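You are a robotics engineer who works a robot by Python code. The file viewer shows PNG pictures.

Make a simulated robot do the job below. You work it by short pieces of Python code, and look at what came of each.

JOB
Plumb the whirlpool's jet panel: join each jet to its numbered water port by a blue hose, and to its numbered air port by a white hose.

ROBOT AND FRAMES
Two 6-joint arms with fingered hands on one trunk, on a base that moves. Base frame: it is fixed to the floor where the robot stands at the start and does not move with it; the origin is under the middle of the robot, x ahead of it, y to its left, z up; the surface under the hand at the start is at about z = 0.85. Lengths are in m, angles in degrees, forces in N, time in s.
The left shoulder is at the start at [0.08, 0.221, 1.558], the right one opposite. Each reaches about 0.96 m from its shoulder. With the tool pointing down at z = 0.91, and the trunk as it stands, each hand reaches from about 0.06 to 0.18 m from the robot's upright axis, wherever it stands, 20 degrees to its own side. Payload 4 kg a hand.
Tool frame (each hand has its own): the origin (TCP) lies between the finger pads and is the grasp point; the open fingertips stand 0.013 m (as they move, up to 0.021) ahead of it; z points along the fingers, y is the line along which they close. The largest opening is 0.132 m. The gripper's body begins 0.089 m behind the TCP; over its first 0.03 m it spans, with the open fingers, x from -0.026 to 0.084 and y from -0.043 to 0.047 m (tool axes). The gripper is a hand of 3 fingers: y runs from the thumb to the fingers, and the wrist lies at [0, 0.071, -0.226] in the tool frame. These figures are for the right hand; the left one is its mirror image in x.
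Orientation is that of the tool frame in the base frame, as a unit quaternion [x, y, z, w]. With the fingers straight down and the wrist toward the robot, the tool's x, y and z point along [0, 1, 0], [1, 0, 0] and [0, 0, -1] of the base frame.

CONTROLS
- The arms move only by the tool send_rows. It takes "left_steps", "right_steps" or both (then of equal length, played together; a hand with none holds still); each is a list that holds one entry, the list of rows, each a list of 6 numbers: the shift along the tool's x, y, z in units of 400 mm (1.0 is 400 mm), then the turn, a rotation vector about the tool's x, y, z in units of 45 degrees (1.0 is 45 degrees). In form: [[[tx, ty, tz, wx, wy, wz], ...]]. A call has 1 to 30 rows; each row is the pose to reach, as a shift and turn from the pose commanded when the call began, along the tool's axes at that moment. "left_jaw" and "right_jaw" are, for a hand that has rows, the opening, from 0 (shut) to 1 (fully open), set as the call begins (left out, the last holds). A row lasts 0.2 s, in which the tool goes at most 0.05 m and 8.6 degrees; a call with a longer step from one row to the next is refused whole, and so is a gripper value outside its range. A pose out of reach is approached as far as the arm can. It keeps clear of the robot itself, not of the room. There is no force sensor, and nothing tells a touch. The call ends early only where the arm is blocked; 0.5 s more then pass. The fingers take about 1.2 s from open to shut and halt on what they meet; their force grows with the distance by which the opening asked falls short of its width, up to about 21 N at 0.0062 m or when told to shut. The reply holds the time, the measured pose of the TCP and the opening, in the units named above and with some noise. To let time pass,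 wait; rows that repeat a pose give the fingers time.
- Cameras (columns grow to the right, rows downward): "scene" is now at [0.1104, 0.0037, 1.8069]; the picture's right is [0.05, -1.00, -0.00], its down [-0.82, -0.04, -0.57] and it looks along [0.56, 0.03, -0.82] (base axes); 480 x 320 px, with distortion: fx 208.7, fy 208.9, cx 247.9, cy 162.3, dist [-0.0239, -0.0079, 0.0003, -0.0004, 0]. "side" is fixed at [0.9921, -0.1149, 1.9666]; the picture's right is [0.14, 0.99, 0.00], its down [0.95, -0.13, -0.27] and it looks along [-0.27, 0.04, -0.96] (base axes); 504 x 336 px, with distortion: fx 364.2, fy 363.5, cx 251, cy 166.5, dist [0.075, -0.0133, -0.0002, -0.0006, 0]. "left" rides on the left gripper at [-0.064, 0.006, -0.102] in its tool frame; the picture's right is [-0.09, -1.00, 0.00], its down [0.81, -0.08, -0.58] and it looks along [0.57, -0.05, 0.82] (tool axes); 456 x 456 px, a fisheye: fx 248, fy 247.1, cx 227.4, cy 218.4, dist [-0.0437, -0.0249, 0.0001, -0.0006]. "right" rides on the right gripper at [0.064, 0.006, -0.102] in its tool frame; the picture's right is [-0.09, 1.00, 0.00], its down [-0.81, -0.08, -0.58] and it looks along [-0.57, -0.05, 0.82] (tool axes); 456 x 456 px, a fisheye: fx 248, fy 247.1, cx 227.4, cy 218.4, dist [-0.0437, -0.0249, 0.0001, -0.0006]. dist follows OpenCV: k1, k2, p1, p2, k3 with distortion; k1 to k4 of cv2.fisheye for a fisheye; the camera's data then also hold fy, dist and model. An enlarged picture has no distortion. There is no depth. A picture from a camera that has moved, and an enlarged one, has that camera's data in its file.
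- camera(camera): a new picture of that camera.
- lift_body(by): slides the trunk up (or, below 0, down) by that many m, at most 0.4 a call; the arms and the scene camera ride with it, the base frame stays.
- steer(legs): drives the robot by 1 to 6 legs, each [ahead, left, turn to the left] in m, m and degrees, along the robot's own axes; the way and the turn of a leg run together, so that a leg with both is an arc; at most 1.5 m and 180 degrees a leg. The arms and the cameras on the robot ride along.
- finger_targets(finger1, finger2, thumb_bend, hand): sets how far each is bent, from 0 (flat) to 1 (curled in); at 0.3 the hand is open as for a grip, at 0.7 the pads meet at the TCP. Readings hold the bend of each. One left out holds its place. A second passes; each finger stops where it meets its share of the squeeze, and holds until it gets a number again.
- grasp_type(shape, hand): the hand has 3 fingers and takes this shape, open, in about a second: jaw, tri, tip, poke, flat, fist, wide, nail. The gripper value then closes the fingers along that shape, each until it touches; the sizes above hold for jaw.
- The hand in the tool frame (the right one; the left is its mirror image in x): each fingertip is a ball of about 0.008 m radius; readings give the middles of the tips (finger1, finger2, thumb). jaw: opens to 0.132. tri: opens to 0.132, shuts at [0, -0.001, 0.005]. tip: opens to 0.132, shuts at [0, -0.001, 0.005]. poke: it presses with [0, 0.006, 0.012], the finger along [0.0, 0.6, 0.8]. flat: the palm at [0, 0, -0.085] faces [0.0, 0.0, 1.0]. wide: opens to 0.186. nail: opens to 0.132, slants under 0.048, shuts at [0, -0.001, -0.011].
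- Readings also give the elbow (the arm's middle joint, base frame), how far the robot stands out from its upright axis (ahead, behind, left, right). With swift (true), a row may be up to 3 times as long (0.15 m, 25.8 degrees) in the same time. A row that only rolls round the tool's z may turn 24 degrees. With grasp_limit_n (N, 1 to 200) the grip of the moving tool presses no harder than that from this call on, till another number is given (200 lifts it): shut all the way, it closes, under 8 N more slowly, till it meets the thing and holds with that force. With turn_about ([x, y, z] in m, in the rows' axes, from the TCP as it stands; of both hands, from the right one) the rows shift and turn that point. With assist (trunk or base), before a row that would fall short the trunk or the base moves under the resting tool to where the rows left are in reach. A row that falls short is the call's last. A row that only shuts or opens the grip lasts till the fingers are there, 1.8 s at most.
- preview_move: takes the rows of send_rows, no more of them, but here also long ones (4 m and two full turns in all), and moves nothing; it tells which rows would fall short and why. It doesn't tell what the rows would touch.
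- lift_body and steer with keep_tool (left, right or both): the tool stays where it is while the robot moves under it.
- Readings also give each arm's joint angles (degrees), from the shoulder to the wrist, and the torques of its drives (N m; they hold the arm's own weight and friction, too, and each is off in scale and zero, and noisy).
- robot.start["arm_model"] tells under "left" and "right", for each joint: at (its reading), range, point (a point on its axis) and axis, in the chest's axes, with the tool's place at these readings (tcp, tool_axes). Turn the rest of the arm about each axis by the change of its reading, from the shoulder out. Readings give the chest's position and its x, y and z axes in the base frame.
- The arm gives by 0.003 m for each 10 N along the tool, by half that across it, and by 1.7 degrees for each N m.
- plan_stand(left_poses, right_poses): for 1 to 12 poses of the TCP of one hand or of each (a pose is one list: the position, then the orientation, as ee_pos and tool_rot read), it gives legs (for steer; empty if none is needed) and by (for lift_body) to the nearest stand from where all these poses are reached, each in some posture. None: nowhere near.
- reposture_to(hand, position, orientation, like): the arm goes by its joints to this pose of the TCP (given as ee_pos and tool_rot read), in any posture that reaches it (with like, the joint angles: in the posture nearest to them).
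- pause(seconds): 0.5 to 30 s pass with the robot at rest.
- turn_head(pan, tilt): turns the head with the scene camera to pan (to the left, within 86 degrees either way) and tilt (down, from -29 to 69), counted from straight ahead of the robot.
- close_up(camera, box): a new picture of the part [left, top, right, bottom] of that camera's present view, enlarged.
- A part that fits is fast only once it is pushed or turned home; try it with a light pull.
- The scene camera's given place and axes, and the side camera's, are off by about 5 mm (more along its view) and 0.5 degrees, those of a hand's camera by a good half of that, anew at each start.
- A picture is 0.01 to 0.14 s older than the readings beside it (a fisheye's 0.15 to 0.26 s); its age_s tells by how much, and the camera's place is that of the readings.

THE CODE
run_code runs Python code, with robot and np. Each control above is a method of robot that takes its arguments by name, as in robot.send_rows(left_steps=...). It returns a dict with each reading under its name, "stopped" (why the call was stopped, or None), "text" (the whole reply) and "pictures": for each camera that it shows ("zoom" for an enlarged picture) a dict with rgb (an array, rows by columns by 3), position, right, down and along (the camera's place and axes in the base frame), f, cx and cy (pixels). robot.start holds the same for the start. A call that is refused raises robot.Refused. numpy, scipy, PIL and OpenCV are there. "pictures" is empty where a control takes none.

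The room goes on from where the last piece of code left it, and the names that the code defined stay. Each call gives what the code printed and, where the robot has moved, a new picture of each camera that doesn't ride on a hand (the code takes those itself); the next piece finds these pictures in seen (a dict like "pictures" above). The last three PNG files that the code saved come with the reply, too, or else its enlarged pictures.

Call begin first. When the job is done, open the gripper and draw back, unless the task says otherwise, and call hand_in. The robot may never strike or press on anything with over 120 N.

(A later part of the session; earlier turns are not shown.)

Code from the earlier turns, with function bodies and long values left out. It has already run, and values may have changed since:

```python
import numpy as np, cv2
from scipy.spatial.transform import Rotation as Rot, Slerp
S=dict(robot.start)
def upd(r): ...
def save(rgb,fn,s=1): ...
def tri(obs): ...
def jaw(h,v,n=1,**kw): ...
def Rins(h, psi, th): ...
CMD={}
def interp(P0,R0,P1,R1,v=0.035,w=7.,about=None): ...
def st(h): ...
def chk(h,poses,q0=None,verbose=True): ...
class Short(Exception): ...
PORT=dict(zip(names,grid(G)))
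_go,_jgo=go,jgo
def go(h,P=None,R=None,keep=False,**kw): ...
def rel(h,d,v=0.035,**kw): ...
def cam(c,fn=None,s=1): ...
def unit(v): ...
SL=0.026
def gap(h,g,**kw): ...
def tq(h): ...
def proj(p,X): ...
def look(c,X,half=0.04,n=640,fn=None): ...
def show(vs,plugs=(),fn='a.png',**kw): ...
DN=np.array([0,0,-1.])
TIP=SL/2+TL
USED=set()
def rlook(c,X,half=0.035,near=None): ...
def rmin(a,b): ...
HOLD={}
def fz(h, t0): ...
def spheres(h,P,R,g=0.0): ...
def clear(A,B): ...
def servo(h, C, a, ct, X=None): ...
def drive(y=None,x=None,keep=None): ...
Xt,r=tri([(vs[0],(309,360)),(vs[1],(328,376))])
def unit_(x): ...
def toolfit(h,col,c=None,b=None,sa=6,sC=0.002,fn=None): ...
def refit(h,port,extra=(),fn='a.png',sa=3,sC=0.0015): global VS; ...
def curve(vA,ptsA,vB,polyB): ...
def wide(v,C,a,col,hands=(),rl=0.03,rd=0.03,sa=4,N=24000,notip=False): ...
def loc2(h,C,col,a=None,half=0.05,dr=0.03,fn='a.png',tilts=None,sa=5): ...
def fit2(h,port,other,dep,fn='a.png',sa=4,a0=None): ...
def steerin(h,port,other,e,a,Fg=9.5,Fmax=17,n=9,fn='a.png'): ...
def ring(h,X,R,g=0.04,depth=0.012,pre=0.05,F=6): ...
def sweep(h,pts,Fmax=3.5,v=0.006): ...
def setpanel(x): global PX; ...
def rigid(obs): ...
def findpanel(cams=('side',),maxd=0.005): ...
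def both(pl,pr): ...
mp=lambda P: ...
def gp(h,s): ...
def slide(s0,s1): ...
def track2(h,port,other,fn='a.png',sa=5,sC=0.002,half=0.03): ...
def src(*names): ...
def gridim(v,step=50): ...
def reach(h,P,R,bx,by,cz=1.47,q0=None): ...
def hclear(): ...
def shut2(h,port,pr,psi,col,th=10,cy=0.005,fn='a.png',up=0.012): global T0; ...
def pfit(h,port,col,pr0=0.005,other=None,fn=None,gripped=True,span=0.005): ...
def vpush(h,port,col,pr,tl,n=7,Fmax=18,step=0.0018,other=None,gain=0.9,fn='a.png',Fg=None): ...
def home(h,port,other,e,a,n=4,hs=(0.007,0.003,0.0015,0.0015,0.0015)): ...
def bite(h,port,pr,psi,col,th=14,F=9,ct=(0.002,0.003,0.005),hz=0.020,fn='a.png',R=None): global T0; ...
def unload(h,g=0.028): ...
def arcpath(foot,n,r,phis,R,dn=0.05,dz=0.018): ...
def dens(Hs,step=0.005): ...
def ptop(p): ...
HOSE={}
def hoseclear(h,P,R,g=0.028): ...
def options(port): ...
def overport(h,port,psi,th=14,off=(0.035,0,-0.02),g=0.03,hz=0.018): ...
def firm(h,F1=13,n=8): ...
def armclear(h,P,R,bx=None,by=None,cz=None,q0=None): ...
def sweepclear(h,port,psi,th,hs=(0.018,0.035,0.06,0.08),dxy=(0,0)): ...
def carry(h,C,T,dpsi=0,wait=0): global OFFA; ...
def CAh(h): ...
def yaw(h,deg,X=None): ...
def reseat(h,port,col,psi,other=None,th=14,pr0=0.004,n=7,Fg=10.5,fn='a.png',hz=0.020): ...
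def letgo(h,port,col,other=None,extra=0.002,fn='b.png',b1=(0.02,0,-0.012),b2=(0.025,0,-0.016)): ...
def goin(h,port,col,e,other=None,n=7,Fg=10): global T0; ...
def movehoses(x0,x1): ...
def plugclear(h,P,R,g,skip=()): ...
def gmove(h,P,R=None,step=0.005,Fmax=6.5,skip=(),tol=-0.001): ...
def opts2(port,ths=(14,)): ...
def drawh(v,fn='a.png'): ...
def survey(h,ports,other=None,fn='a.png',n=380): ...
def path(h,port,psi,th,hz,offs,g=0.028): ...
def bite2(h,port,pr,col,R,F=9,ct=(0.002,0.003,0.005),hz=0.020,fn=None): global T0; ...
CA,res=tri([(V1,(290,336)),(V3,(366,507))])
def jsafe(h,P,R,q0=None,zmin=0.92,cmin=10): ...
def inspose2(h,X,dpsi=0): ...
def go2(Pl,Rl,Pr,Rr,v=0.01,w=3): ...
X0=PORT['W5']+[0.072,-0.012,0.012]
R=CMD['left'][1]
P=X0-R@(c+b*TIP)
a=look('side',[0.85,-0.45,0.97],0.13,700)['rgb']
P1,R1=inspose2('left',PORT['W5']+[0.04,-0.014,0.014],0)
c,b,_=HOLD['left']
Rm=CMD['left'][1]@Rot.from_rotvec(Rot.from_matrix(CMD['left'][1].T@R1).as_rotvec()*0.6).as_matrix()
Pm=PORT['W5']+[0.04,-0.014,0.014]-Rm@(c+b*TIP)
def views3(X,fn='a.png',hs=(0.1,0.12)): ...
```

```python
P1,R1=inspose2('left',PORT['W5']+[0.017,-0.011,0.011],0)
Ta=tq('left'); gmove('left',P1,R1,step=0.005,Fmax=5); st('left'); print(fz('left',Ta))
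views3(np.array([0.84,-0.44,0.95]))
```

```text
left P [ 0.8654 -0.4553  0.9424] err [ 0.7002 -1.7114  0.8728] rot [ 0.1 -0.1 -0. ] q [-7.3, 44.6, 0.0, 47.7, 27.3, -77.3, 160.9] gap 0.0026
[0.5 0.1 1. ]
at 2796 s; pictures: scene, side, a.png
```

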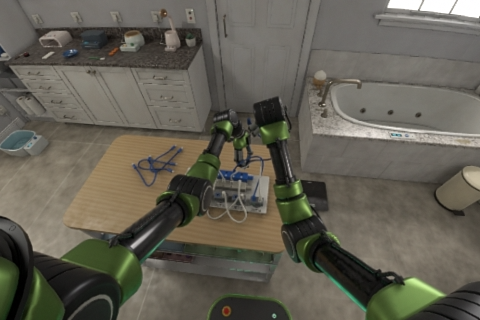

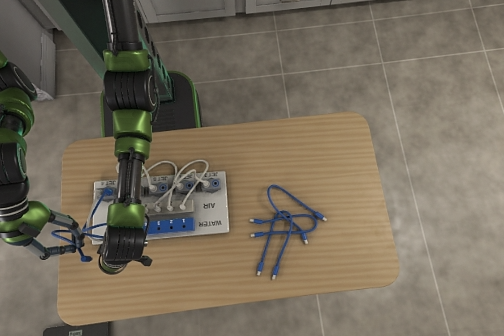

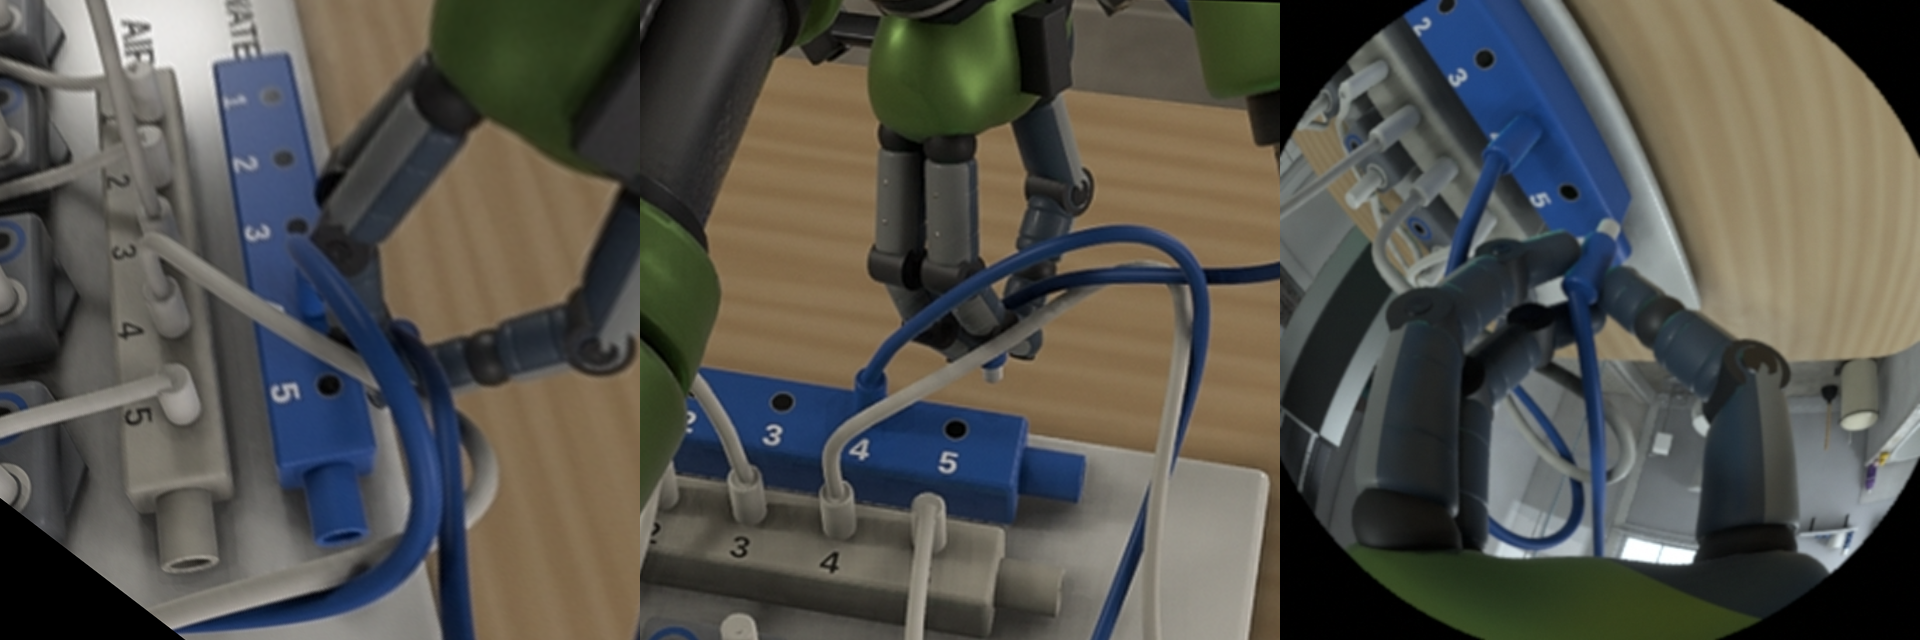

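```python
P1,R1=inspose2('left',PORT['W5']+[0.0,-0.001,0.011],0)
gmove('left',P1,R1,step=0.004,Fmax=5); st('left'); print(fz('left',Ta)); upd(robot.pause(seconds=0.5))
e,a=refit('left','W5',(),fn='b.png',sa=5,sC=0.002)
views3(np.array([0.84,-0.44,0.94]),hs=(0.07,0.09))
```

```text
left P [ 0.8482 -0.444   0.9426] err [ 0.5002 -0.4114  1.0728] rot [ 0.1 -0.1 -0. ] q [-6.5, 40.1, 0.0, 55.8, 27.2, -81.0, 161.9] gap 0.0023
[ 1.6 -0.3  0.4]
  hold [-4.3  3.  10. ] [-0.34 -0.29  0.9 ] 16.0 [(56, 0.06)] [12.9 13.9 14.3]
tip-port [-0.7 -3.6 12. ] a [ 0.005 -0.031 -0.999] [([-0.2, 0.0], 0.78)] 4
at 2800 s; pictures: scene, side, b.png, a.png
```

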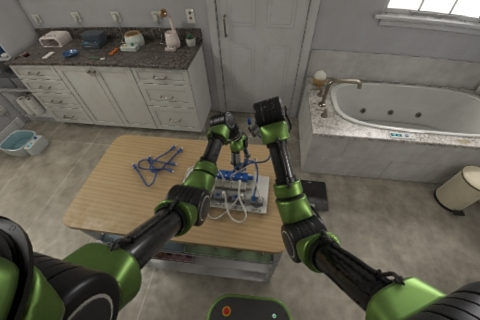

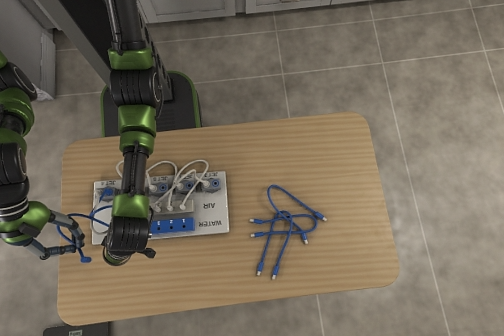

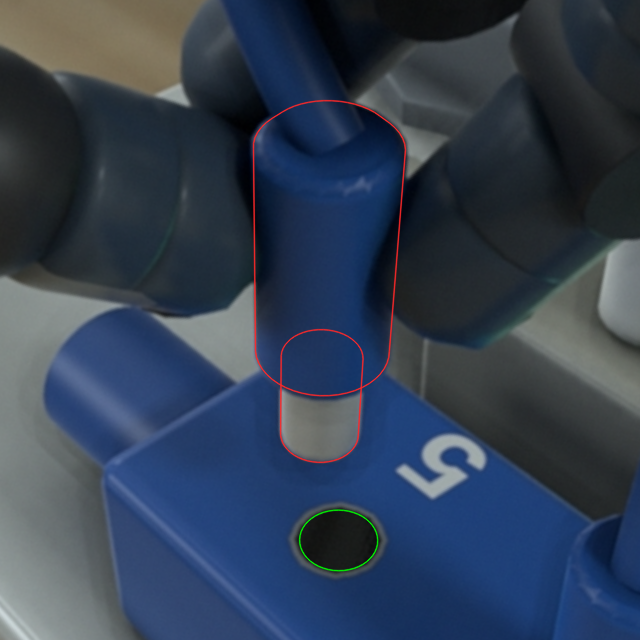

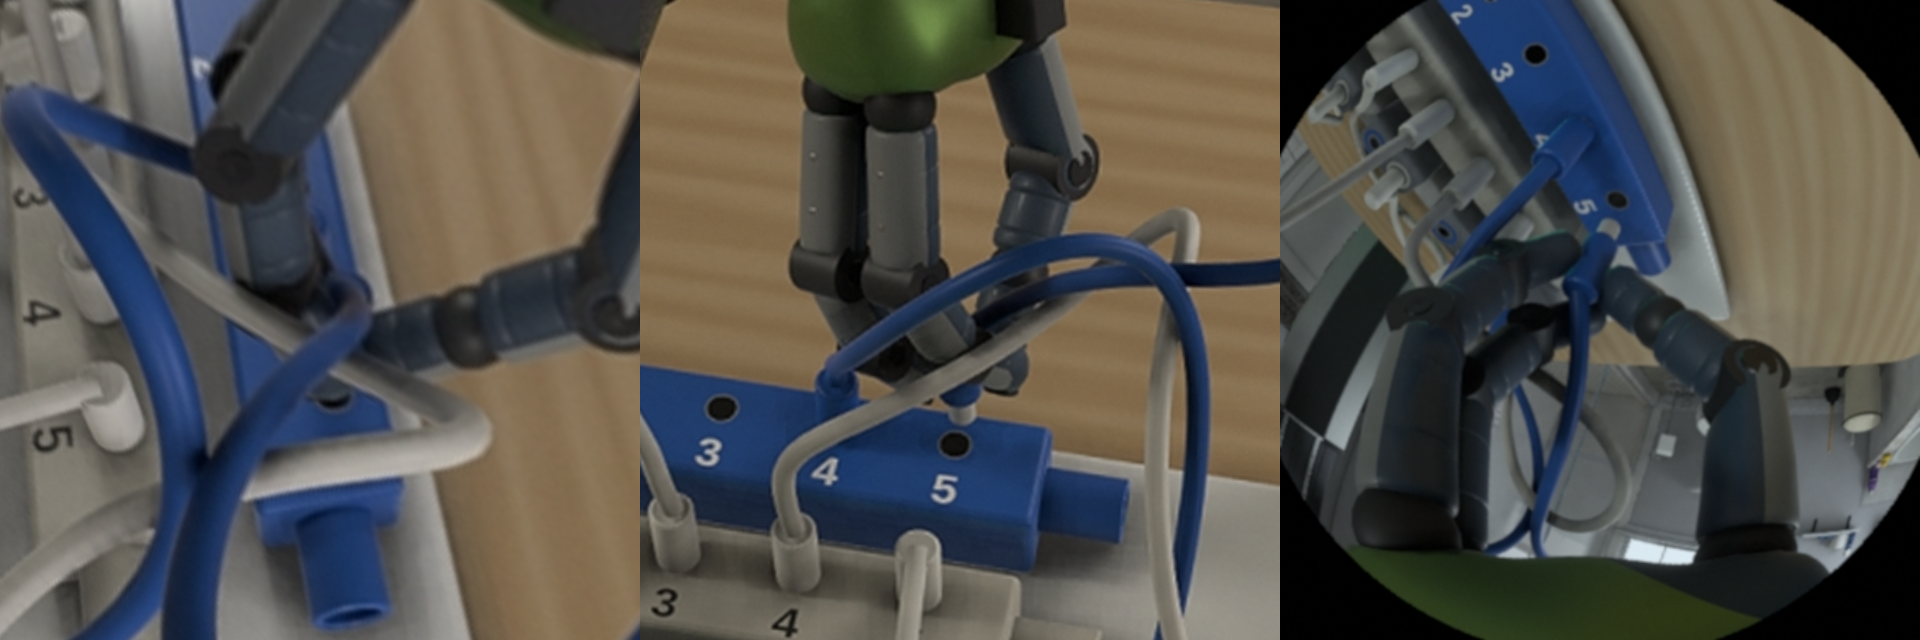

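```python
e,a=home('left','W5',None,e,a,n=4)
try:
    e2,a2=refit('left','W5',('scene',),fn='a.png')
except Exception as ex: print(ex)
```

```text
hold [-5.4  3.9 12. ] [-0.37 -0.3   0.88] 3.9 [(60, 0.05)] [11.4 14.3 15.9]
tip-port [-1.  -1.9  5.4] a [ 0.026  0.026 -0.999] [([-0.2, 0.0], 0.81)] 4
  hold [-3.9  0.8 10.9] [-0.33 -0.31  0.89] 6.6 [(61, 0.08)] [15.2 12.9 12.5]
tip-port [-0.1 -1.   3.8] a [-0.015 -0.032 -0.999] [([-0.4, 0.1], 0.54)] 3
  hold [-5.   3.9 11.3] [-0.35 -0.3   0.89] 2.7 [(62, 0.05)] [12.3 14.4 15.7]
tip-port [ 0.8 -0.3  2. ] a [-0.     0.021 -1.   ] [([-0.4, 0.2], 0.44)] 3
  hold [-6.1  2.6 10.5] [-0.33 -0.29  0.9 ] 6.7 [(58, 0.08)] [12.5 15.3 14.6]
tip-port [0.5 0.9 2.2] a [-0.015  0.005 -1.   ] [([-0.5, 0.2], 0.43)] 3
  hold [-6.3  2.7 10.1] [-0.33 -0.29  0.9 ] 7.6 [(58, 0.07)] [12.3 15.7 14.6]
tip-port [0.7 1.1 2.7] a [-0.016  0.002 -1.   ] [([-0.6, 0.2], 0.44), ([-0.3, 2.2], 0.53)] 3
at 2805 s; pictures: scene, side, a.png
```

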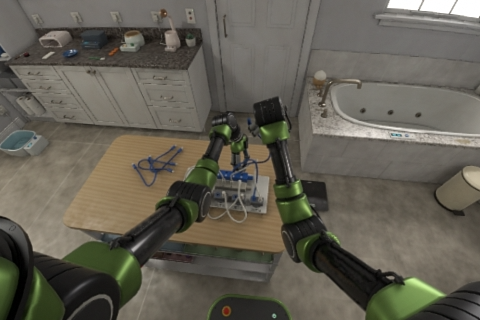

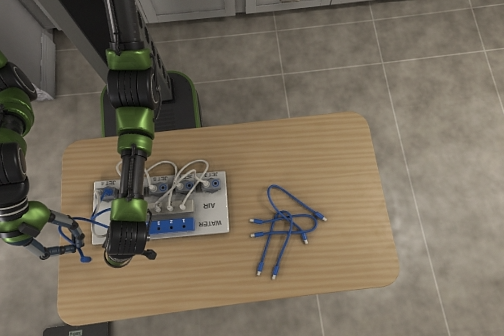

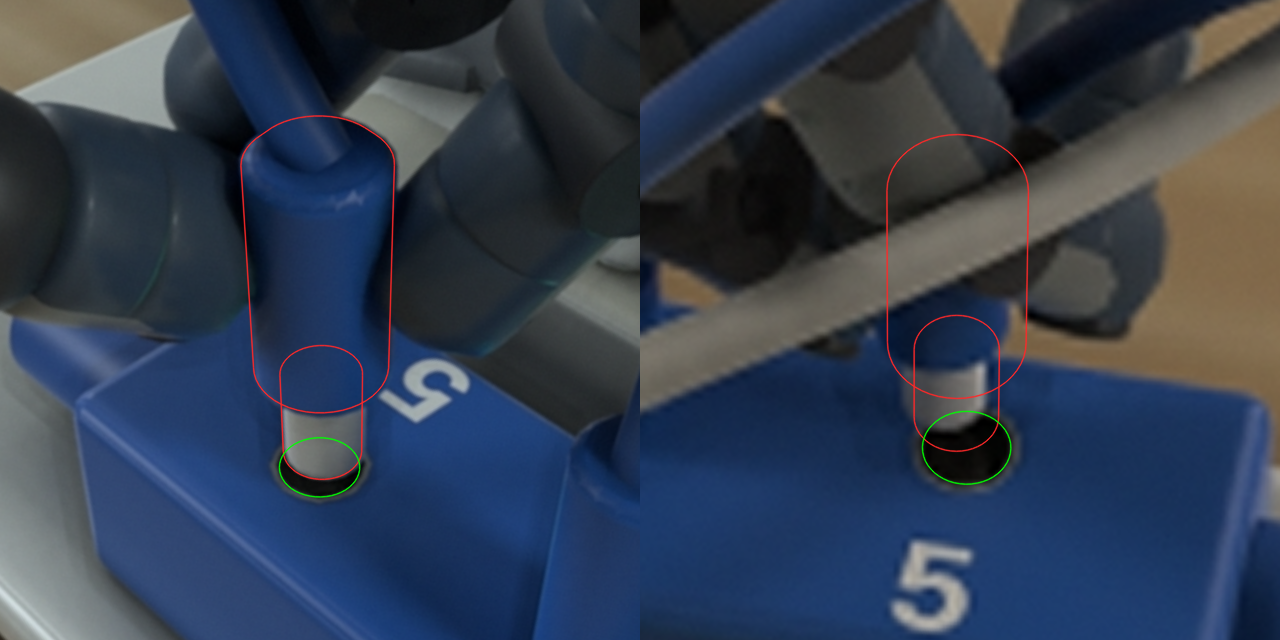

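```python
tip=PORT['W5']+np.array(e2)/1000
Xt,res=tri([(VS[0],proj(VS[0],tip[None])[0]),(VS[1],(305,400))]); e=(Xt-PORT['W5'])*1000; print(e.round(1),res*1000)
rel('left',[-e[0]*0.0007,-e[1]*0.0007,-(e[2]-2)/1000*0.8],v=0.002); upd(robot.pause(seconds=0.6))
e2,a2=refit('left','W5',('scene',),fn='a.png')
```

```text
Traceback (most recent call last):
  File "code395", line 2, in <module>
    Xt,res=tri([(VS[0],proj(VS[0],tip[None])[0]),(VS[1],(305,400))]); e=(Xt-PORT['W5'])*1000; print(e.round(1),res*1000)
           ~~~^^^^^^^^^^^^^^^^^^^^^^^^^^^^^^^^^^^^^^^^^^^^^^^^^^^^^^
  File "code3", line 53, in tri
    d=ray(p,uv);M=np.eye(3)-np.outer(d,d);A+=M;b+=M@p['position']
  File "code3", line 27, in ray
    uv=np.array(uv,float).reshape(-1,1,2)
ValueError: cannot reshape array of size 1 into shape (1,2)
at 2805 s; pictures: none, as the robot has not moved
```

```python
Xt,res=tri([(VS[0],np.ravel(proj(VS[0],tip))),(VS[1],(305,400))]); e=(Xt-PORT['W5'])*1000; print(e.round(1),res*1000)
assert np.abs(e).max()<7
rel('left',[-e[0]*0.0007,-e[1]*0.0007,-(e[2]-2)/1000*0.8],v=0.002); upd(robot.pause(seconds=0.6))
e2,a2=refit('left','W5',('scene',),fn='a.png')
```

```text
[2.  2.3 4.5] [0.0153 0.0153]
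  hold [-5.6  3.5 10.4] [-0.31 -0.29  0.91] 1.9 [(55, 0.04)] [12.1 15.4 15.2]
tip-port [ 0.5 -0.3  0.4] a [-0.033 -0.01  -0.999] [([-0.3, 0.4], 0.32), ([-0.3, 2.2], 0.39)] 3
at 2806 s; pictures: scene, side, a.png
```

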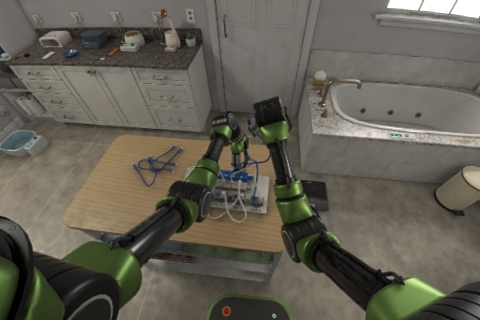

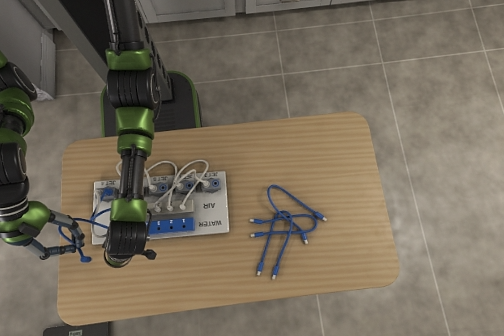

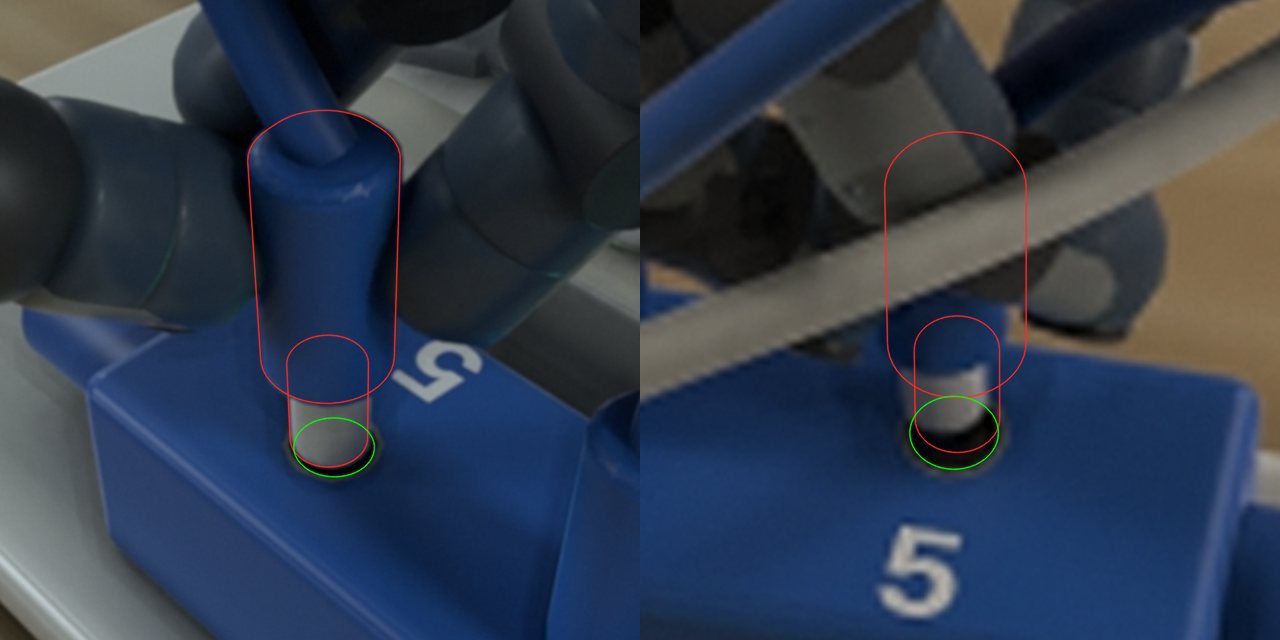

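```python
tip=PORT['W5']+np.array(e2)/1000
Xt,res=tri([(VS[0],np.ravel(proj(VS[0],tip))),(VS[1],(304,402))]); e=(Xt-PORT['W5'])*1000; print(e.round(1),res*1000)
assert np.abs(e).max()<4
T0=tq('left'); rel('left',[-e[0]*0.0008,-e[1]*0.0008,-0.0005],v=0.002); rel('left',[0,0,-(e[2]+4.5)/1000],v=0.0015); print(fz('left',T0))
pr,tl,sc,im,_,_=pfit('left','W5','blue',0.008,'scene',fn='b.png'); print('entered %.1f'%(pr*1000),tl.round(1),round(sc))
```

```text
[1.8 1.1 2.3] [0.1119 0.1119]
[-0.3  0.2  4.2]
entered 7.3 [ 0.7 -1.4] 4
at 2808 s; pictures: scene, side, b.png
```

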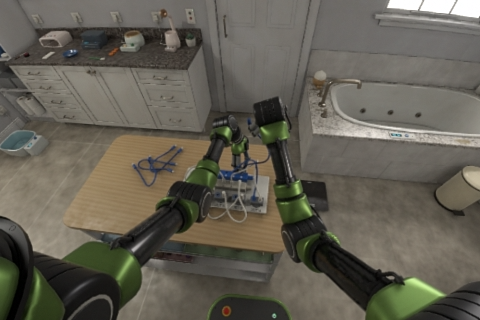

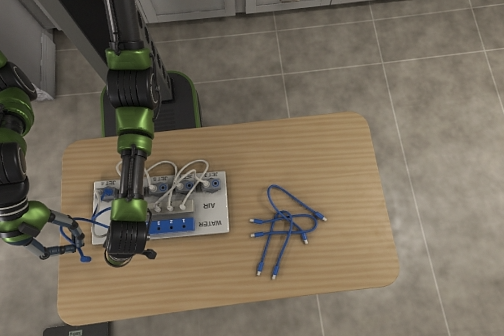

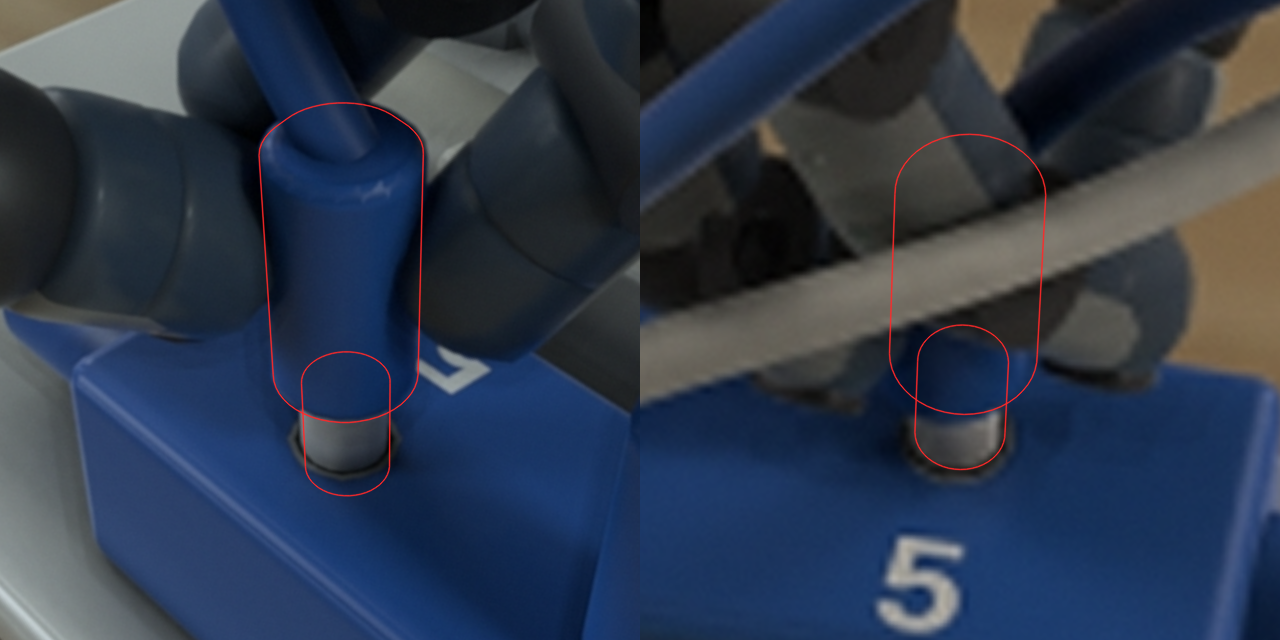

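```python
pr,tl=vpush('left','W5','blue',pr,tl,n=7,Fmax=17,step=0.0026,gain=0.6,Fg=10.5)
```

```text
pr 7.0 lean [ 0.9 -0.2] sc 5 F [0.  0.7 5.5] err [ 0.7 -1.6  3.3] [[-12.0, 14.0, 7.0], [13.0, 3.0, 3.0], [-0.0, -8.0, 3.0]]
pr 5.6 lean [1.  2.7] sc 5 F [-0.7  0.   7.8] err [ 2.4 -1.1  4.7] [[-12.0, 14.0, 7.0], [13.0, 3.0, 3.0], [1.0, -7.0, 2.0]]
pr 5.7 lean [2.2 3.5] sc 6 F [-0.1  0.5  9.6] err [ 2.  -1.1  5.3] [[-12.0, 14.0, 7.0], [13.0, 3.0, 3.0], [1.0, -7.0, 2.0]]
pr 4.4 lean [0.  1.5] sc 3 F [ 0.5  0.2 10.5] err [ 2.5 -1.1  6.2] [[-11.0, 15.0, 5.0], [13.0, 3.0, 3.0], [1.0, -6.0, 2.0]]
pr 3.8 lean [0.3 1.3] sc 6 F [-0.6 -0.4 12.4] err [ 3.1 -0.7  5.1] [[-11.0, 15.0, 5.0], [13.0, 3.0, 3.0], [1.0, -6.0, 2.0]]
pr 3.9 lean [-0.   3.9] sc 4 F [-0.2  0.2  9.6] err [ 2.4 -1.8  3.7] [[-11.0, 15.0, 5.0], [13.0, 3.0, 3.0], [1.0, -6.0, 2.0]]
pr 3.2 lean [-2.  -0.5] sc 5 F [-0.2  1.1 11.5] err [ 2.6 -1.3  5.6] [[-11.0, 15.0, 5.0], [13.0, 3.0, 3.0], [1.0, -6.0, 2.0]]
at 2814 s; pictures: scene, side, a.png
```

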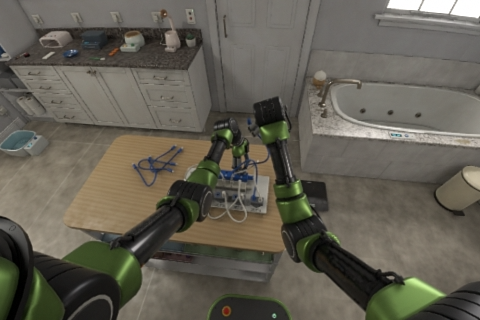

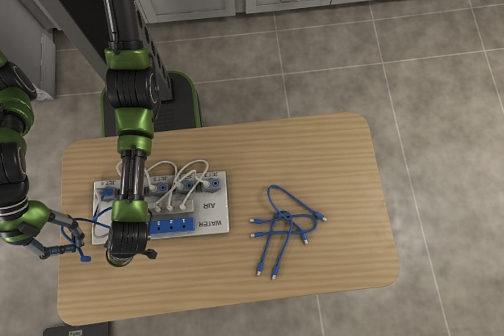

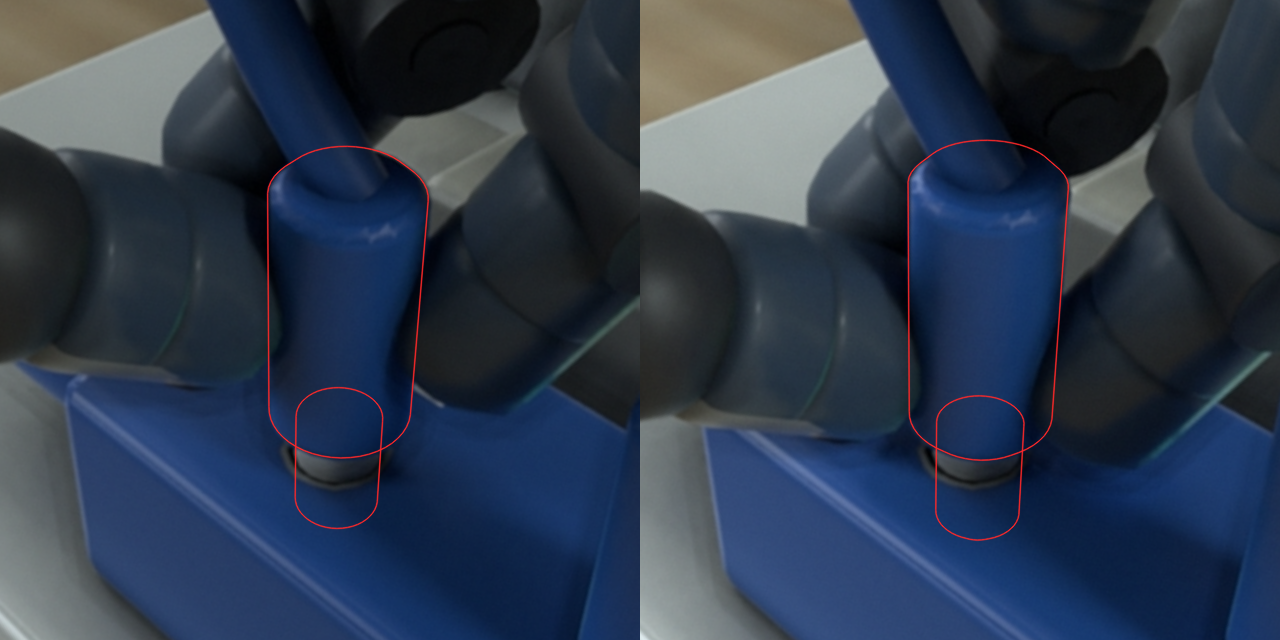

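```python
USED.add('W5'); unload('left',0.022); rel('left',[0,0,0.010],v=0.003); upd(robot.pause(seconds=0.5))
pr,tl,sc,im,_,_=pfit('left','W5','blue',0.004,None,fn='b.png',gripped=False); print('stands %.1f'%(pr*1000),tl.round(1),round(sc))
R=CMD['left'][1]; print(R.T@DN)
views3(np.array([0.84,-0.44,0.93]),hs=(0.06,0.07))
```

```text
unloaded -0.1 [[-11.0, 20.0, 6.0], [12.0, 19.0, 5.0], [-0.0, -21.0, 3.0]]
stands 4.1 [ 1.8 -3.7] 11
[-0.3371 -0.3031  0.8914]
at 2820 s; pictures: scene, side, b.png, a.png
```

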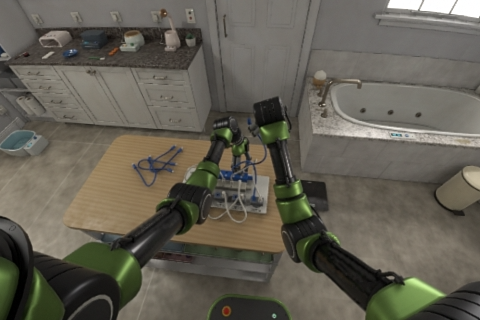

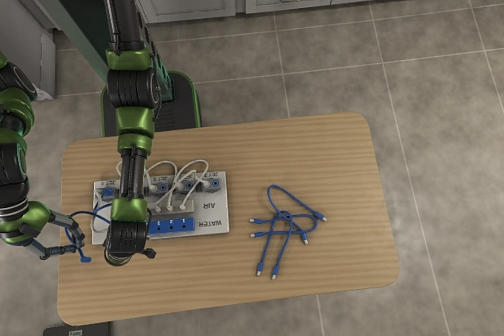

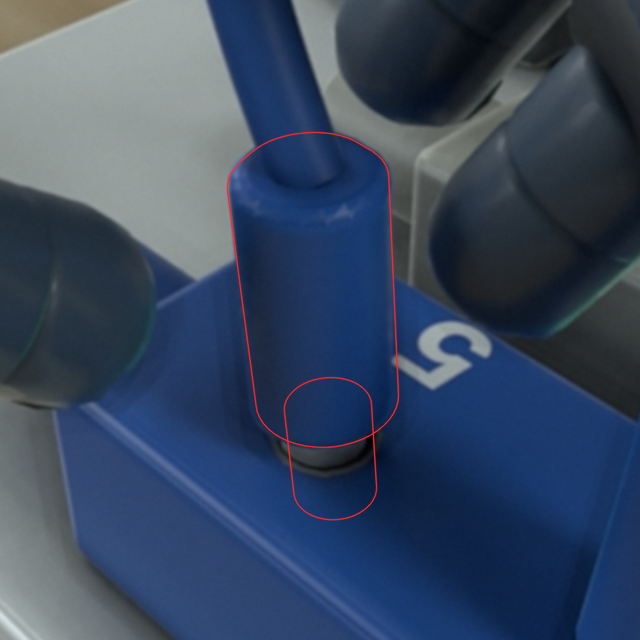

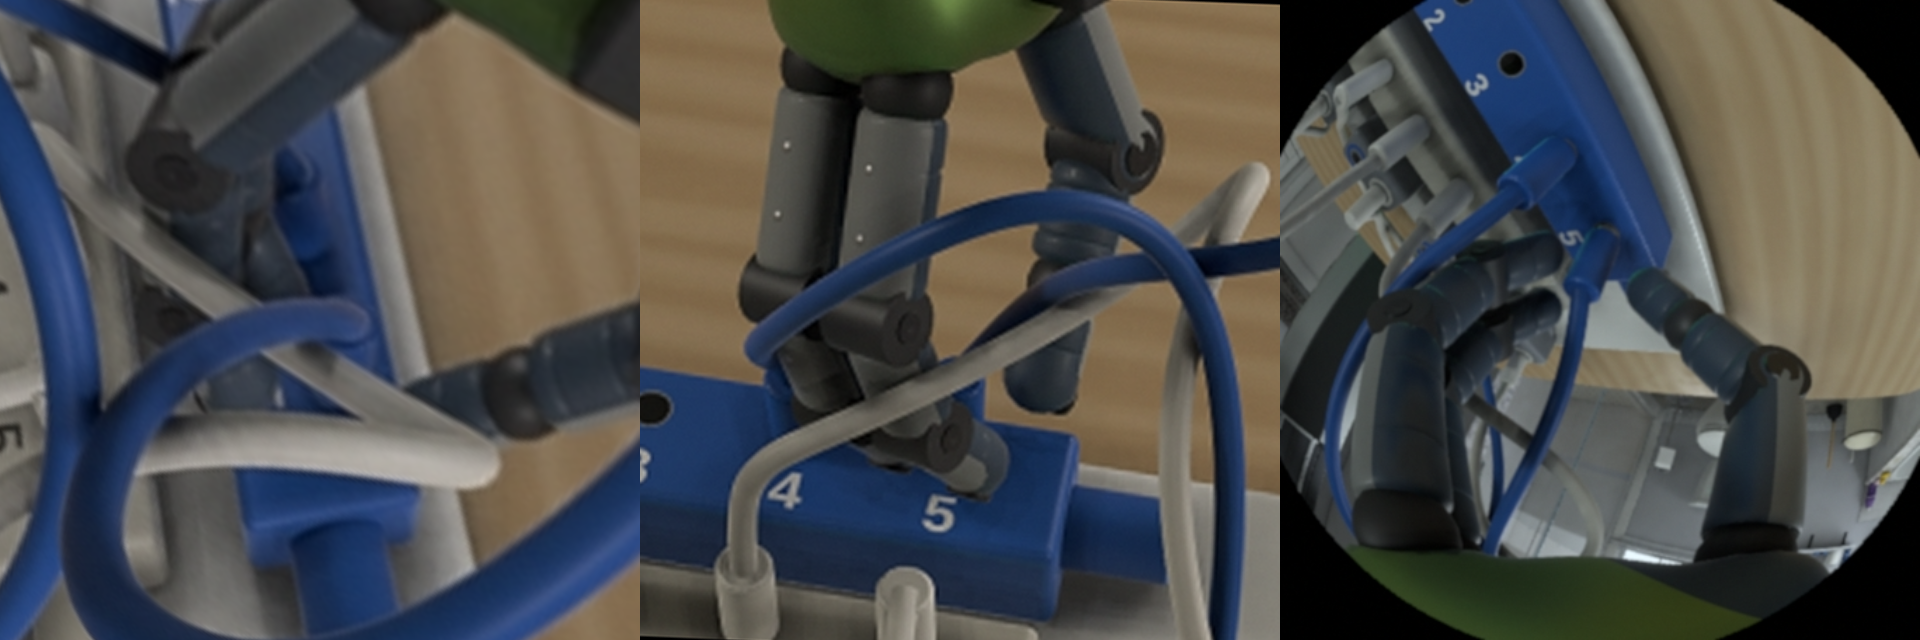

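```python
bb=unit(np.array([-0.27,-0.15,0.95])); R=rmin(CMD['left'][1]@bb,DN)@CMD['left'][1]
def bite3(h,port,pr,col,R,F=9,ct=(0.002,0.003,0.005),hz=0.020,fn=None):
    global T0
    s=1 if h=='right' else -1; ct=np.array(ct)*[s,1,1]; X=PORT[port]+[0,0,pr+hz]
    Ta=tq(h); _go(h,X-R@ct,R,v=0.004,w=3,about=ct)
    for i in range(3):
        upd(robot.pause(seconds=0.5)); d,m=servo(h,X,DN,ct); print('servo',(d*1000).round(1),m,fz(h,Ta))
        if np.linalg.norm(d)<0.0013 or i==2: break
        assert np.linalg.norm(d)<0.008
        rel(h,d*0.6,v=0.004)
    T0=tq(h); v0=rlook(h,PORT[port]+[0,0,0.016],0.03)
    jaw(h,0,n=7,grasp_limit_n=F); print((np.array(S[h+'_fingertips'])*1000).round(1).tolist(),fz(h,T0))
    if fn: show([v0,rlook(h,PORT[port]+[0,0,0.016],0.03)],[(PORT[port]+[0,0,SL/2+pr],DN,col)],fn)
bite3('left','W5',0.004,'blue',R,hz=0.0225,fn='b.png')
pr,tl,sc,im,_,_=pfit('left','W5','blue',0.004); print('bitten %.1f'%(pr*1000),tl.round(1),round(sc))
pr,tl=vpush('left','W5','blue',pr,tl,n=6,Fmax=19,step=0.0028,gain=0.5,Fg=12)
```

```text
servo [0.2 2.5 2. ] 1 [-0.5  0.   3.4]
servo [ 0.1  0.6 -1.2] 2 [-0.4 -0.5  2.7]
servo [ 0.1  0.6 -1.2] 2 [-0.3 -0.6  2.5]
[[-11.7, 11.3, 4.8], [11.7, 1.7, 3.7], [-0.2, -9.5, 3.0]] [-2.2  2.2  1.1]
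bitten 3.7 [ 0.9 -0.1] 1
pr 3.3 lean [-1.3 -0.5] sc 2 F [-2.4  2.   3.6] err [ 0.7 -1.2  1.5] [[-12.0, 11.0, 5.0], [12.0, 1.0, 3.0], [0.0, -8.0, 3.0]]
pr 3.7 lean [-1.3  0.6] sc 2 F [-2.4  2.  10.2] err [ 0.8 -0.6  3.2] [[-12.0, 11.0, 5.0], [12.0, 0.0, 3.0], [0.0, -8.0, 3.0]]
pr 4.3 lean [-0.2 -1.3] sc 3 F [-2.7  3.3 13.7] err [ 1.5 -1.7  4.6] [[-12.0, 11.0, 4.0], [12.0, 0.0, 3.0], [0.0, -7.0, 3.0]]
pr 3.0 lean [-0.4 -1.7] sc 3 F [-2.4  3.  15.5] err [ 0.9 -1.8  6.9] [[-12.0, 12.0, 4.0], [12.0, 0.0, 3.0], [0.0, -7.0, 3.0]]
pr -0.1 lean [0.6 0.7] sc 3 F [-2.2  1.8 14. ] err [ 2.8 -2.9  7. ] [[-12.0, 12.0, 4.0], [12.0, 0.0, 3.0], [0.0, -7.0, 3.0]]
at 2830 s; pictures: scene, side, b.png, a.png
```

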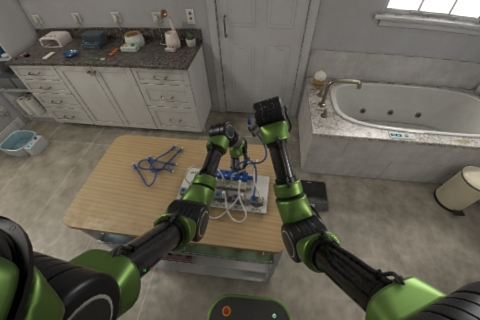

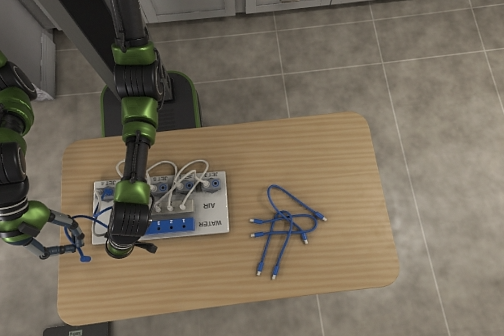

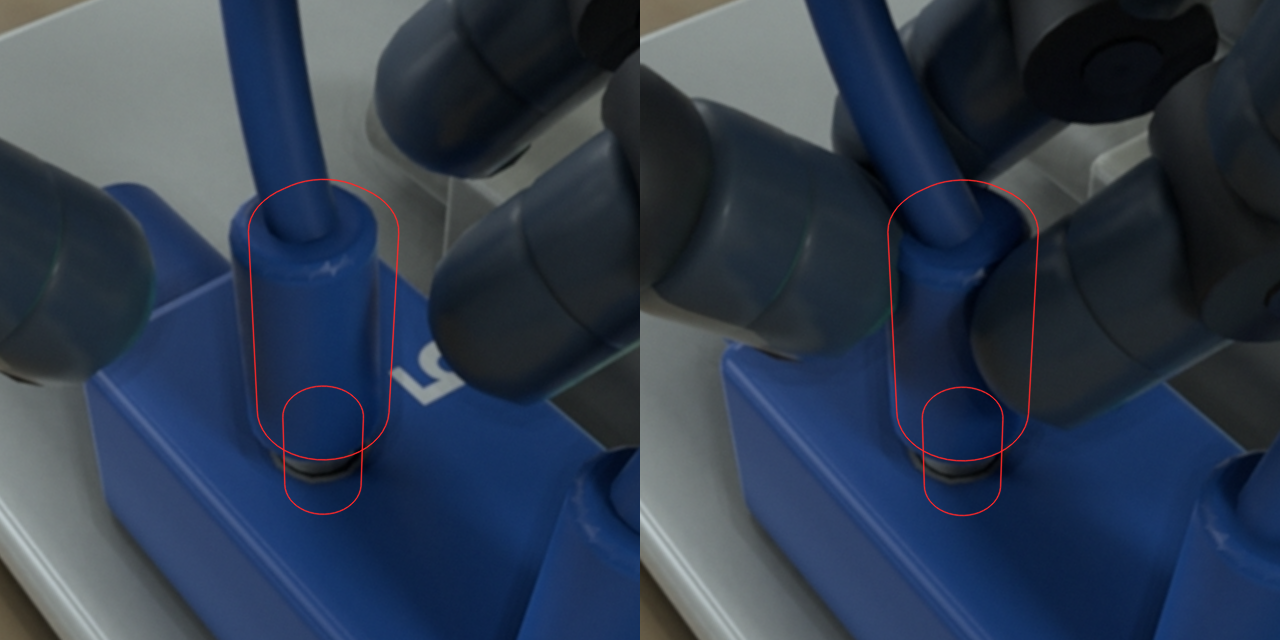

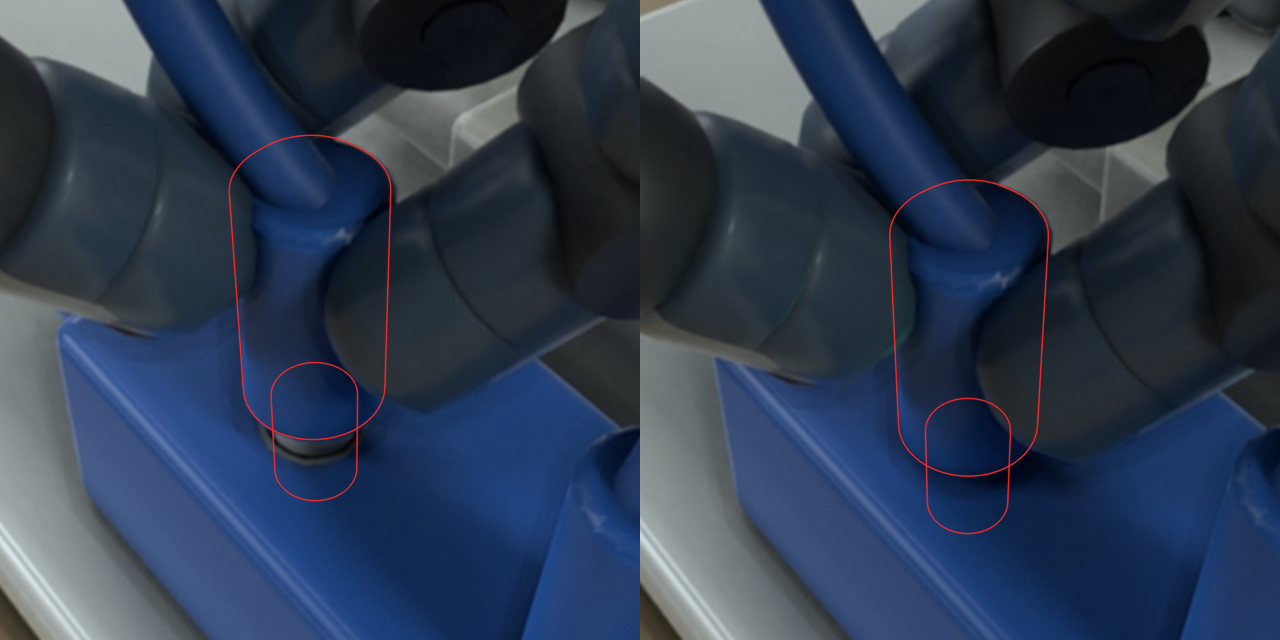

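```python
rel('left',[0,0,-0.002],v=0.002); print(fz('left',T0))
unload('left',0.022)
P0=CMD['left'][0].copy()
gmove('left',P0+[0.002,0,0.016],skip=('W5',),Fmax=5)
gmove('left',P0+[0.022,0.008,0.022],Fmax=5)
gmove('left',P0+[0.045,0.03,0.022],Rins('left',50,22),Fmax=5)
survey('left',['W5','W4','A4'],fn='b.png')
views3(np.array([0.84,-0.44,0.95]))
```

```text
[-2.3  1.9 15.9]
unloaded 1.4 [[-12.0, 20.0, 6.0], [12.0, 18.0, 5.0], [-0.0, -20.0, 4.0]]
W5 proud -2.1 [0.2 0.1] 1
W4 proud -1.3 [-0.4  0.6] 0
A4 proud -4.0 [ 2.8 -4.5] -7
at 2847 s; pictures: scene, side, b.png, a.png
```

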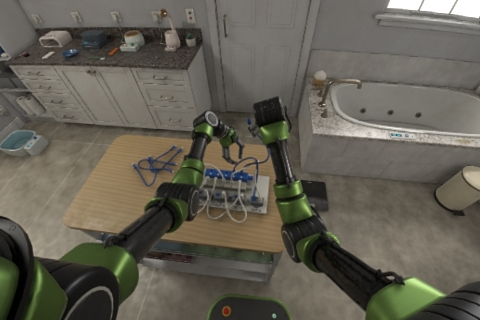

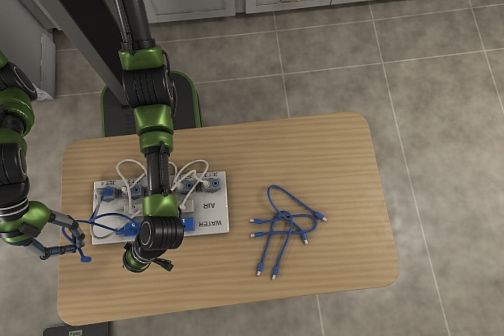

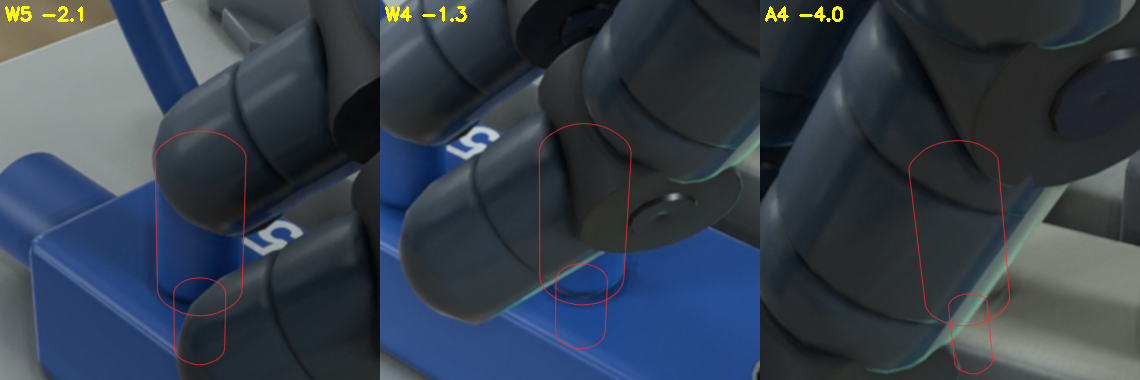

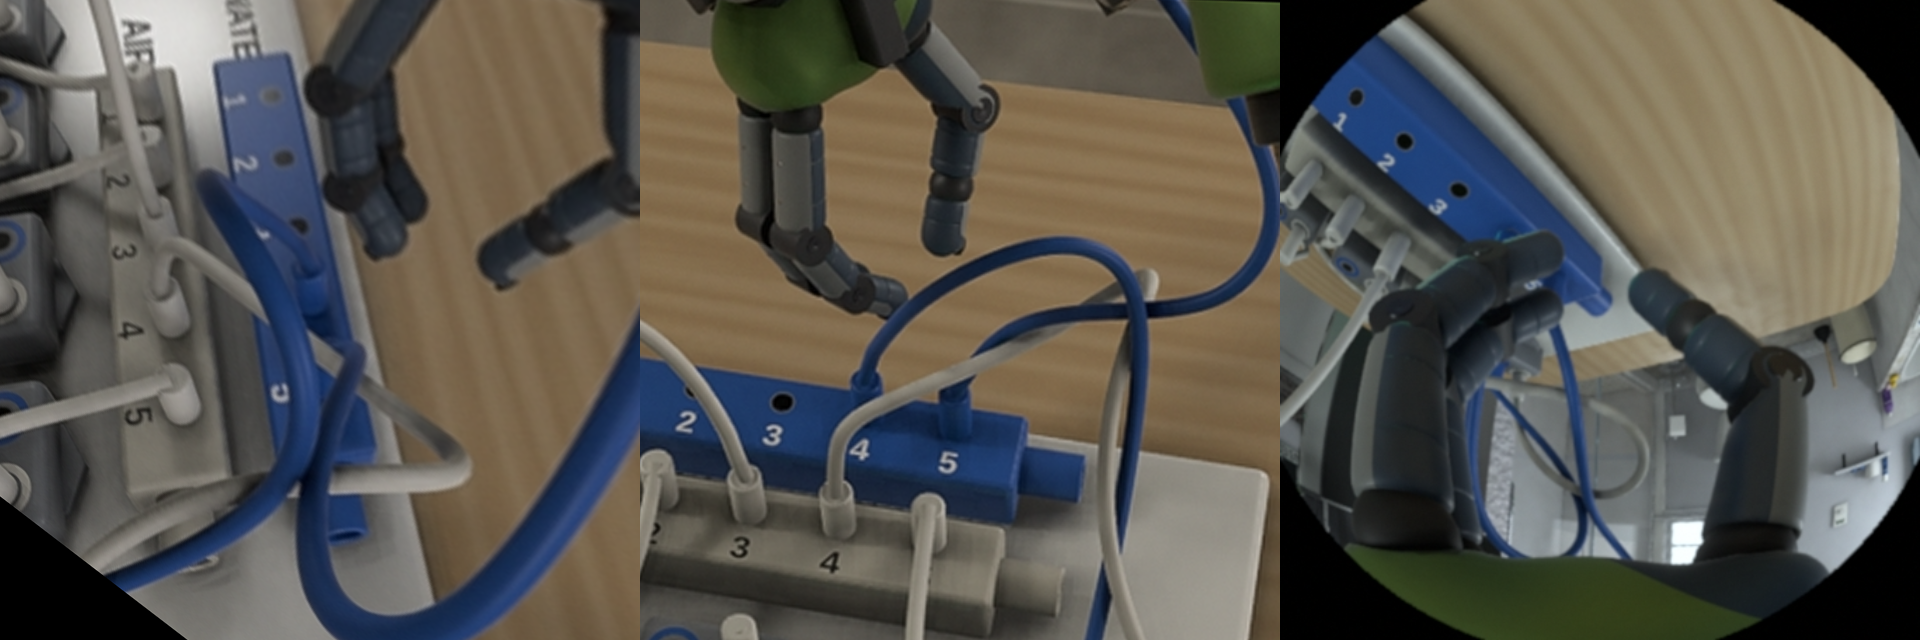

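```python
gmove('left',CMD['left'][0]+[0.015,0.025,0.0],step=0.01); gap('left',0.05)
go('left',CMD['left'][0]+[-0.005,0.03,0.0],Rins('left',62,28),v=0.02); st('left'); upd(robot.pause(seconds=0.5))
survey('left',['W5','W4','A4','A5','A3'],fn='b.png')
print({k:round(len(v)*0.005,3) for k,v in HOSE.items()})
```

```text
left P [ 0.9022 -0.3512  0.9399] err [-0.659   2.4054 -2.0032] rot [0.1 0.3 0.1] q [6.8, 41.6, 0.0, 49.3, 44.0, -71.8, 148.6] gap 0.0497
W5 proud 0.1 [-0.4 -0.8] 12
W4 proud 0.9 [-3.  -1.4] 10
A4 proud 1.2 [-0.  0.] 0
A5 proud 0.7 [0.8 0.6] 7
A3 proud 2.4 [ 0. -0.] 0
{'B4': 0.35, 'W3': 0.35, 'W4': 0.35, 'L5': 0.31, 'L2': 0.34, 'L1': 0.35}
at 2852 s; pictures: scene, side, b.png
```

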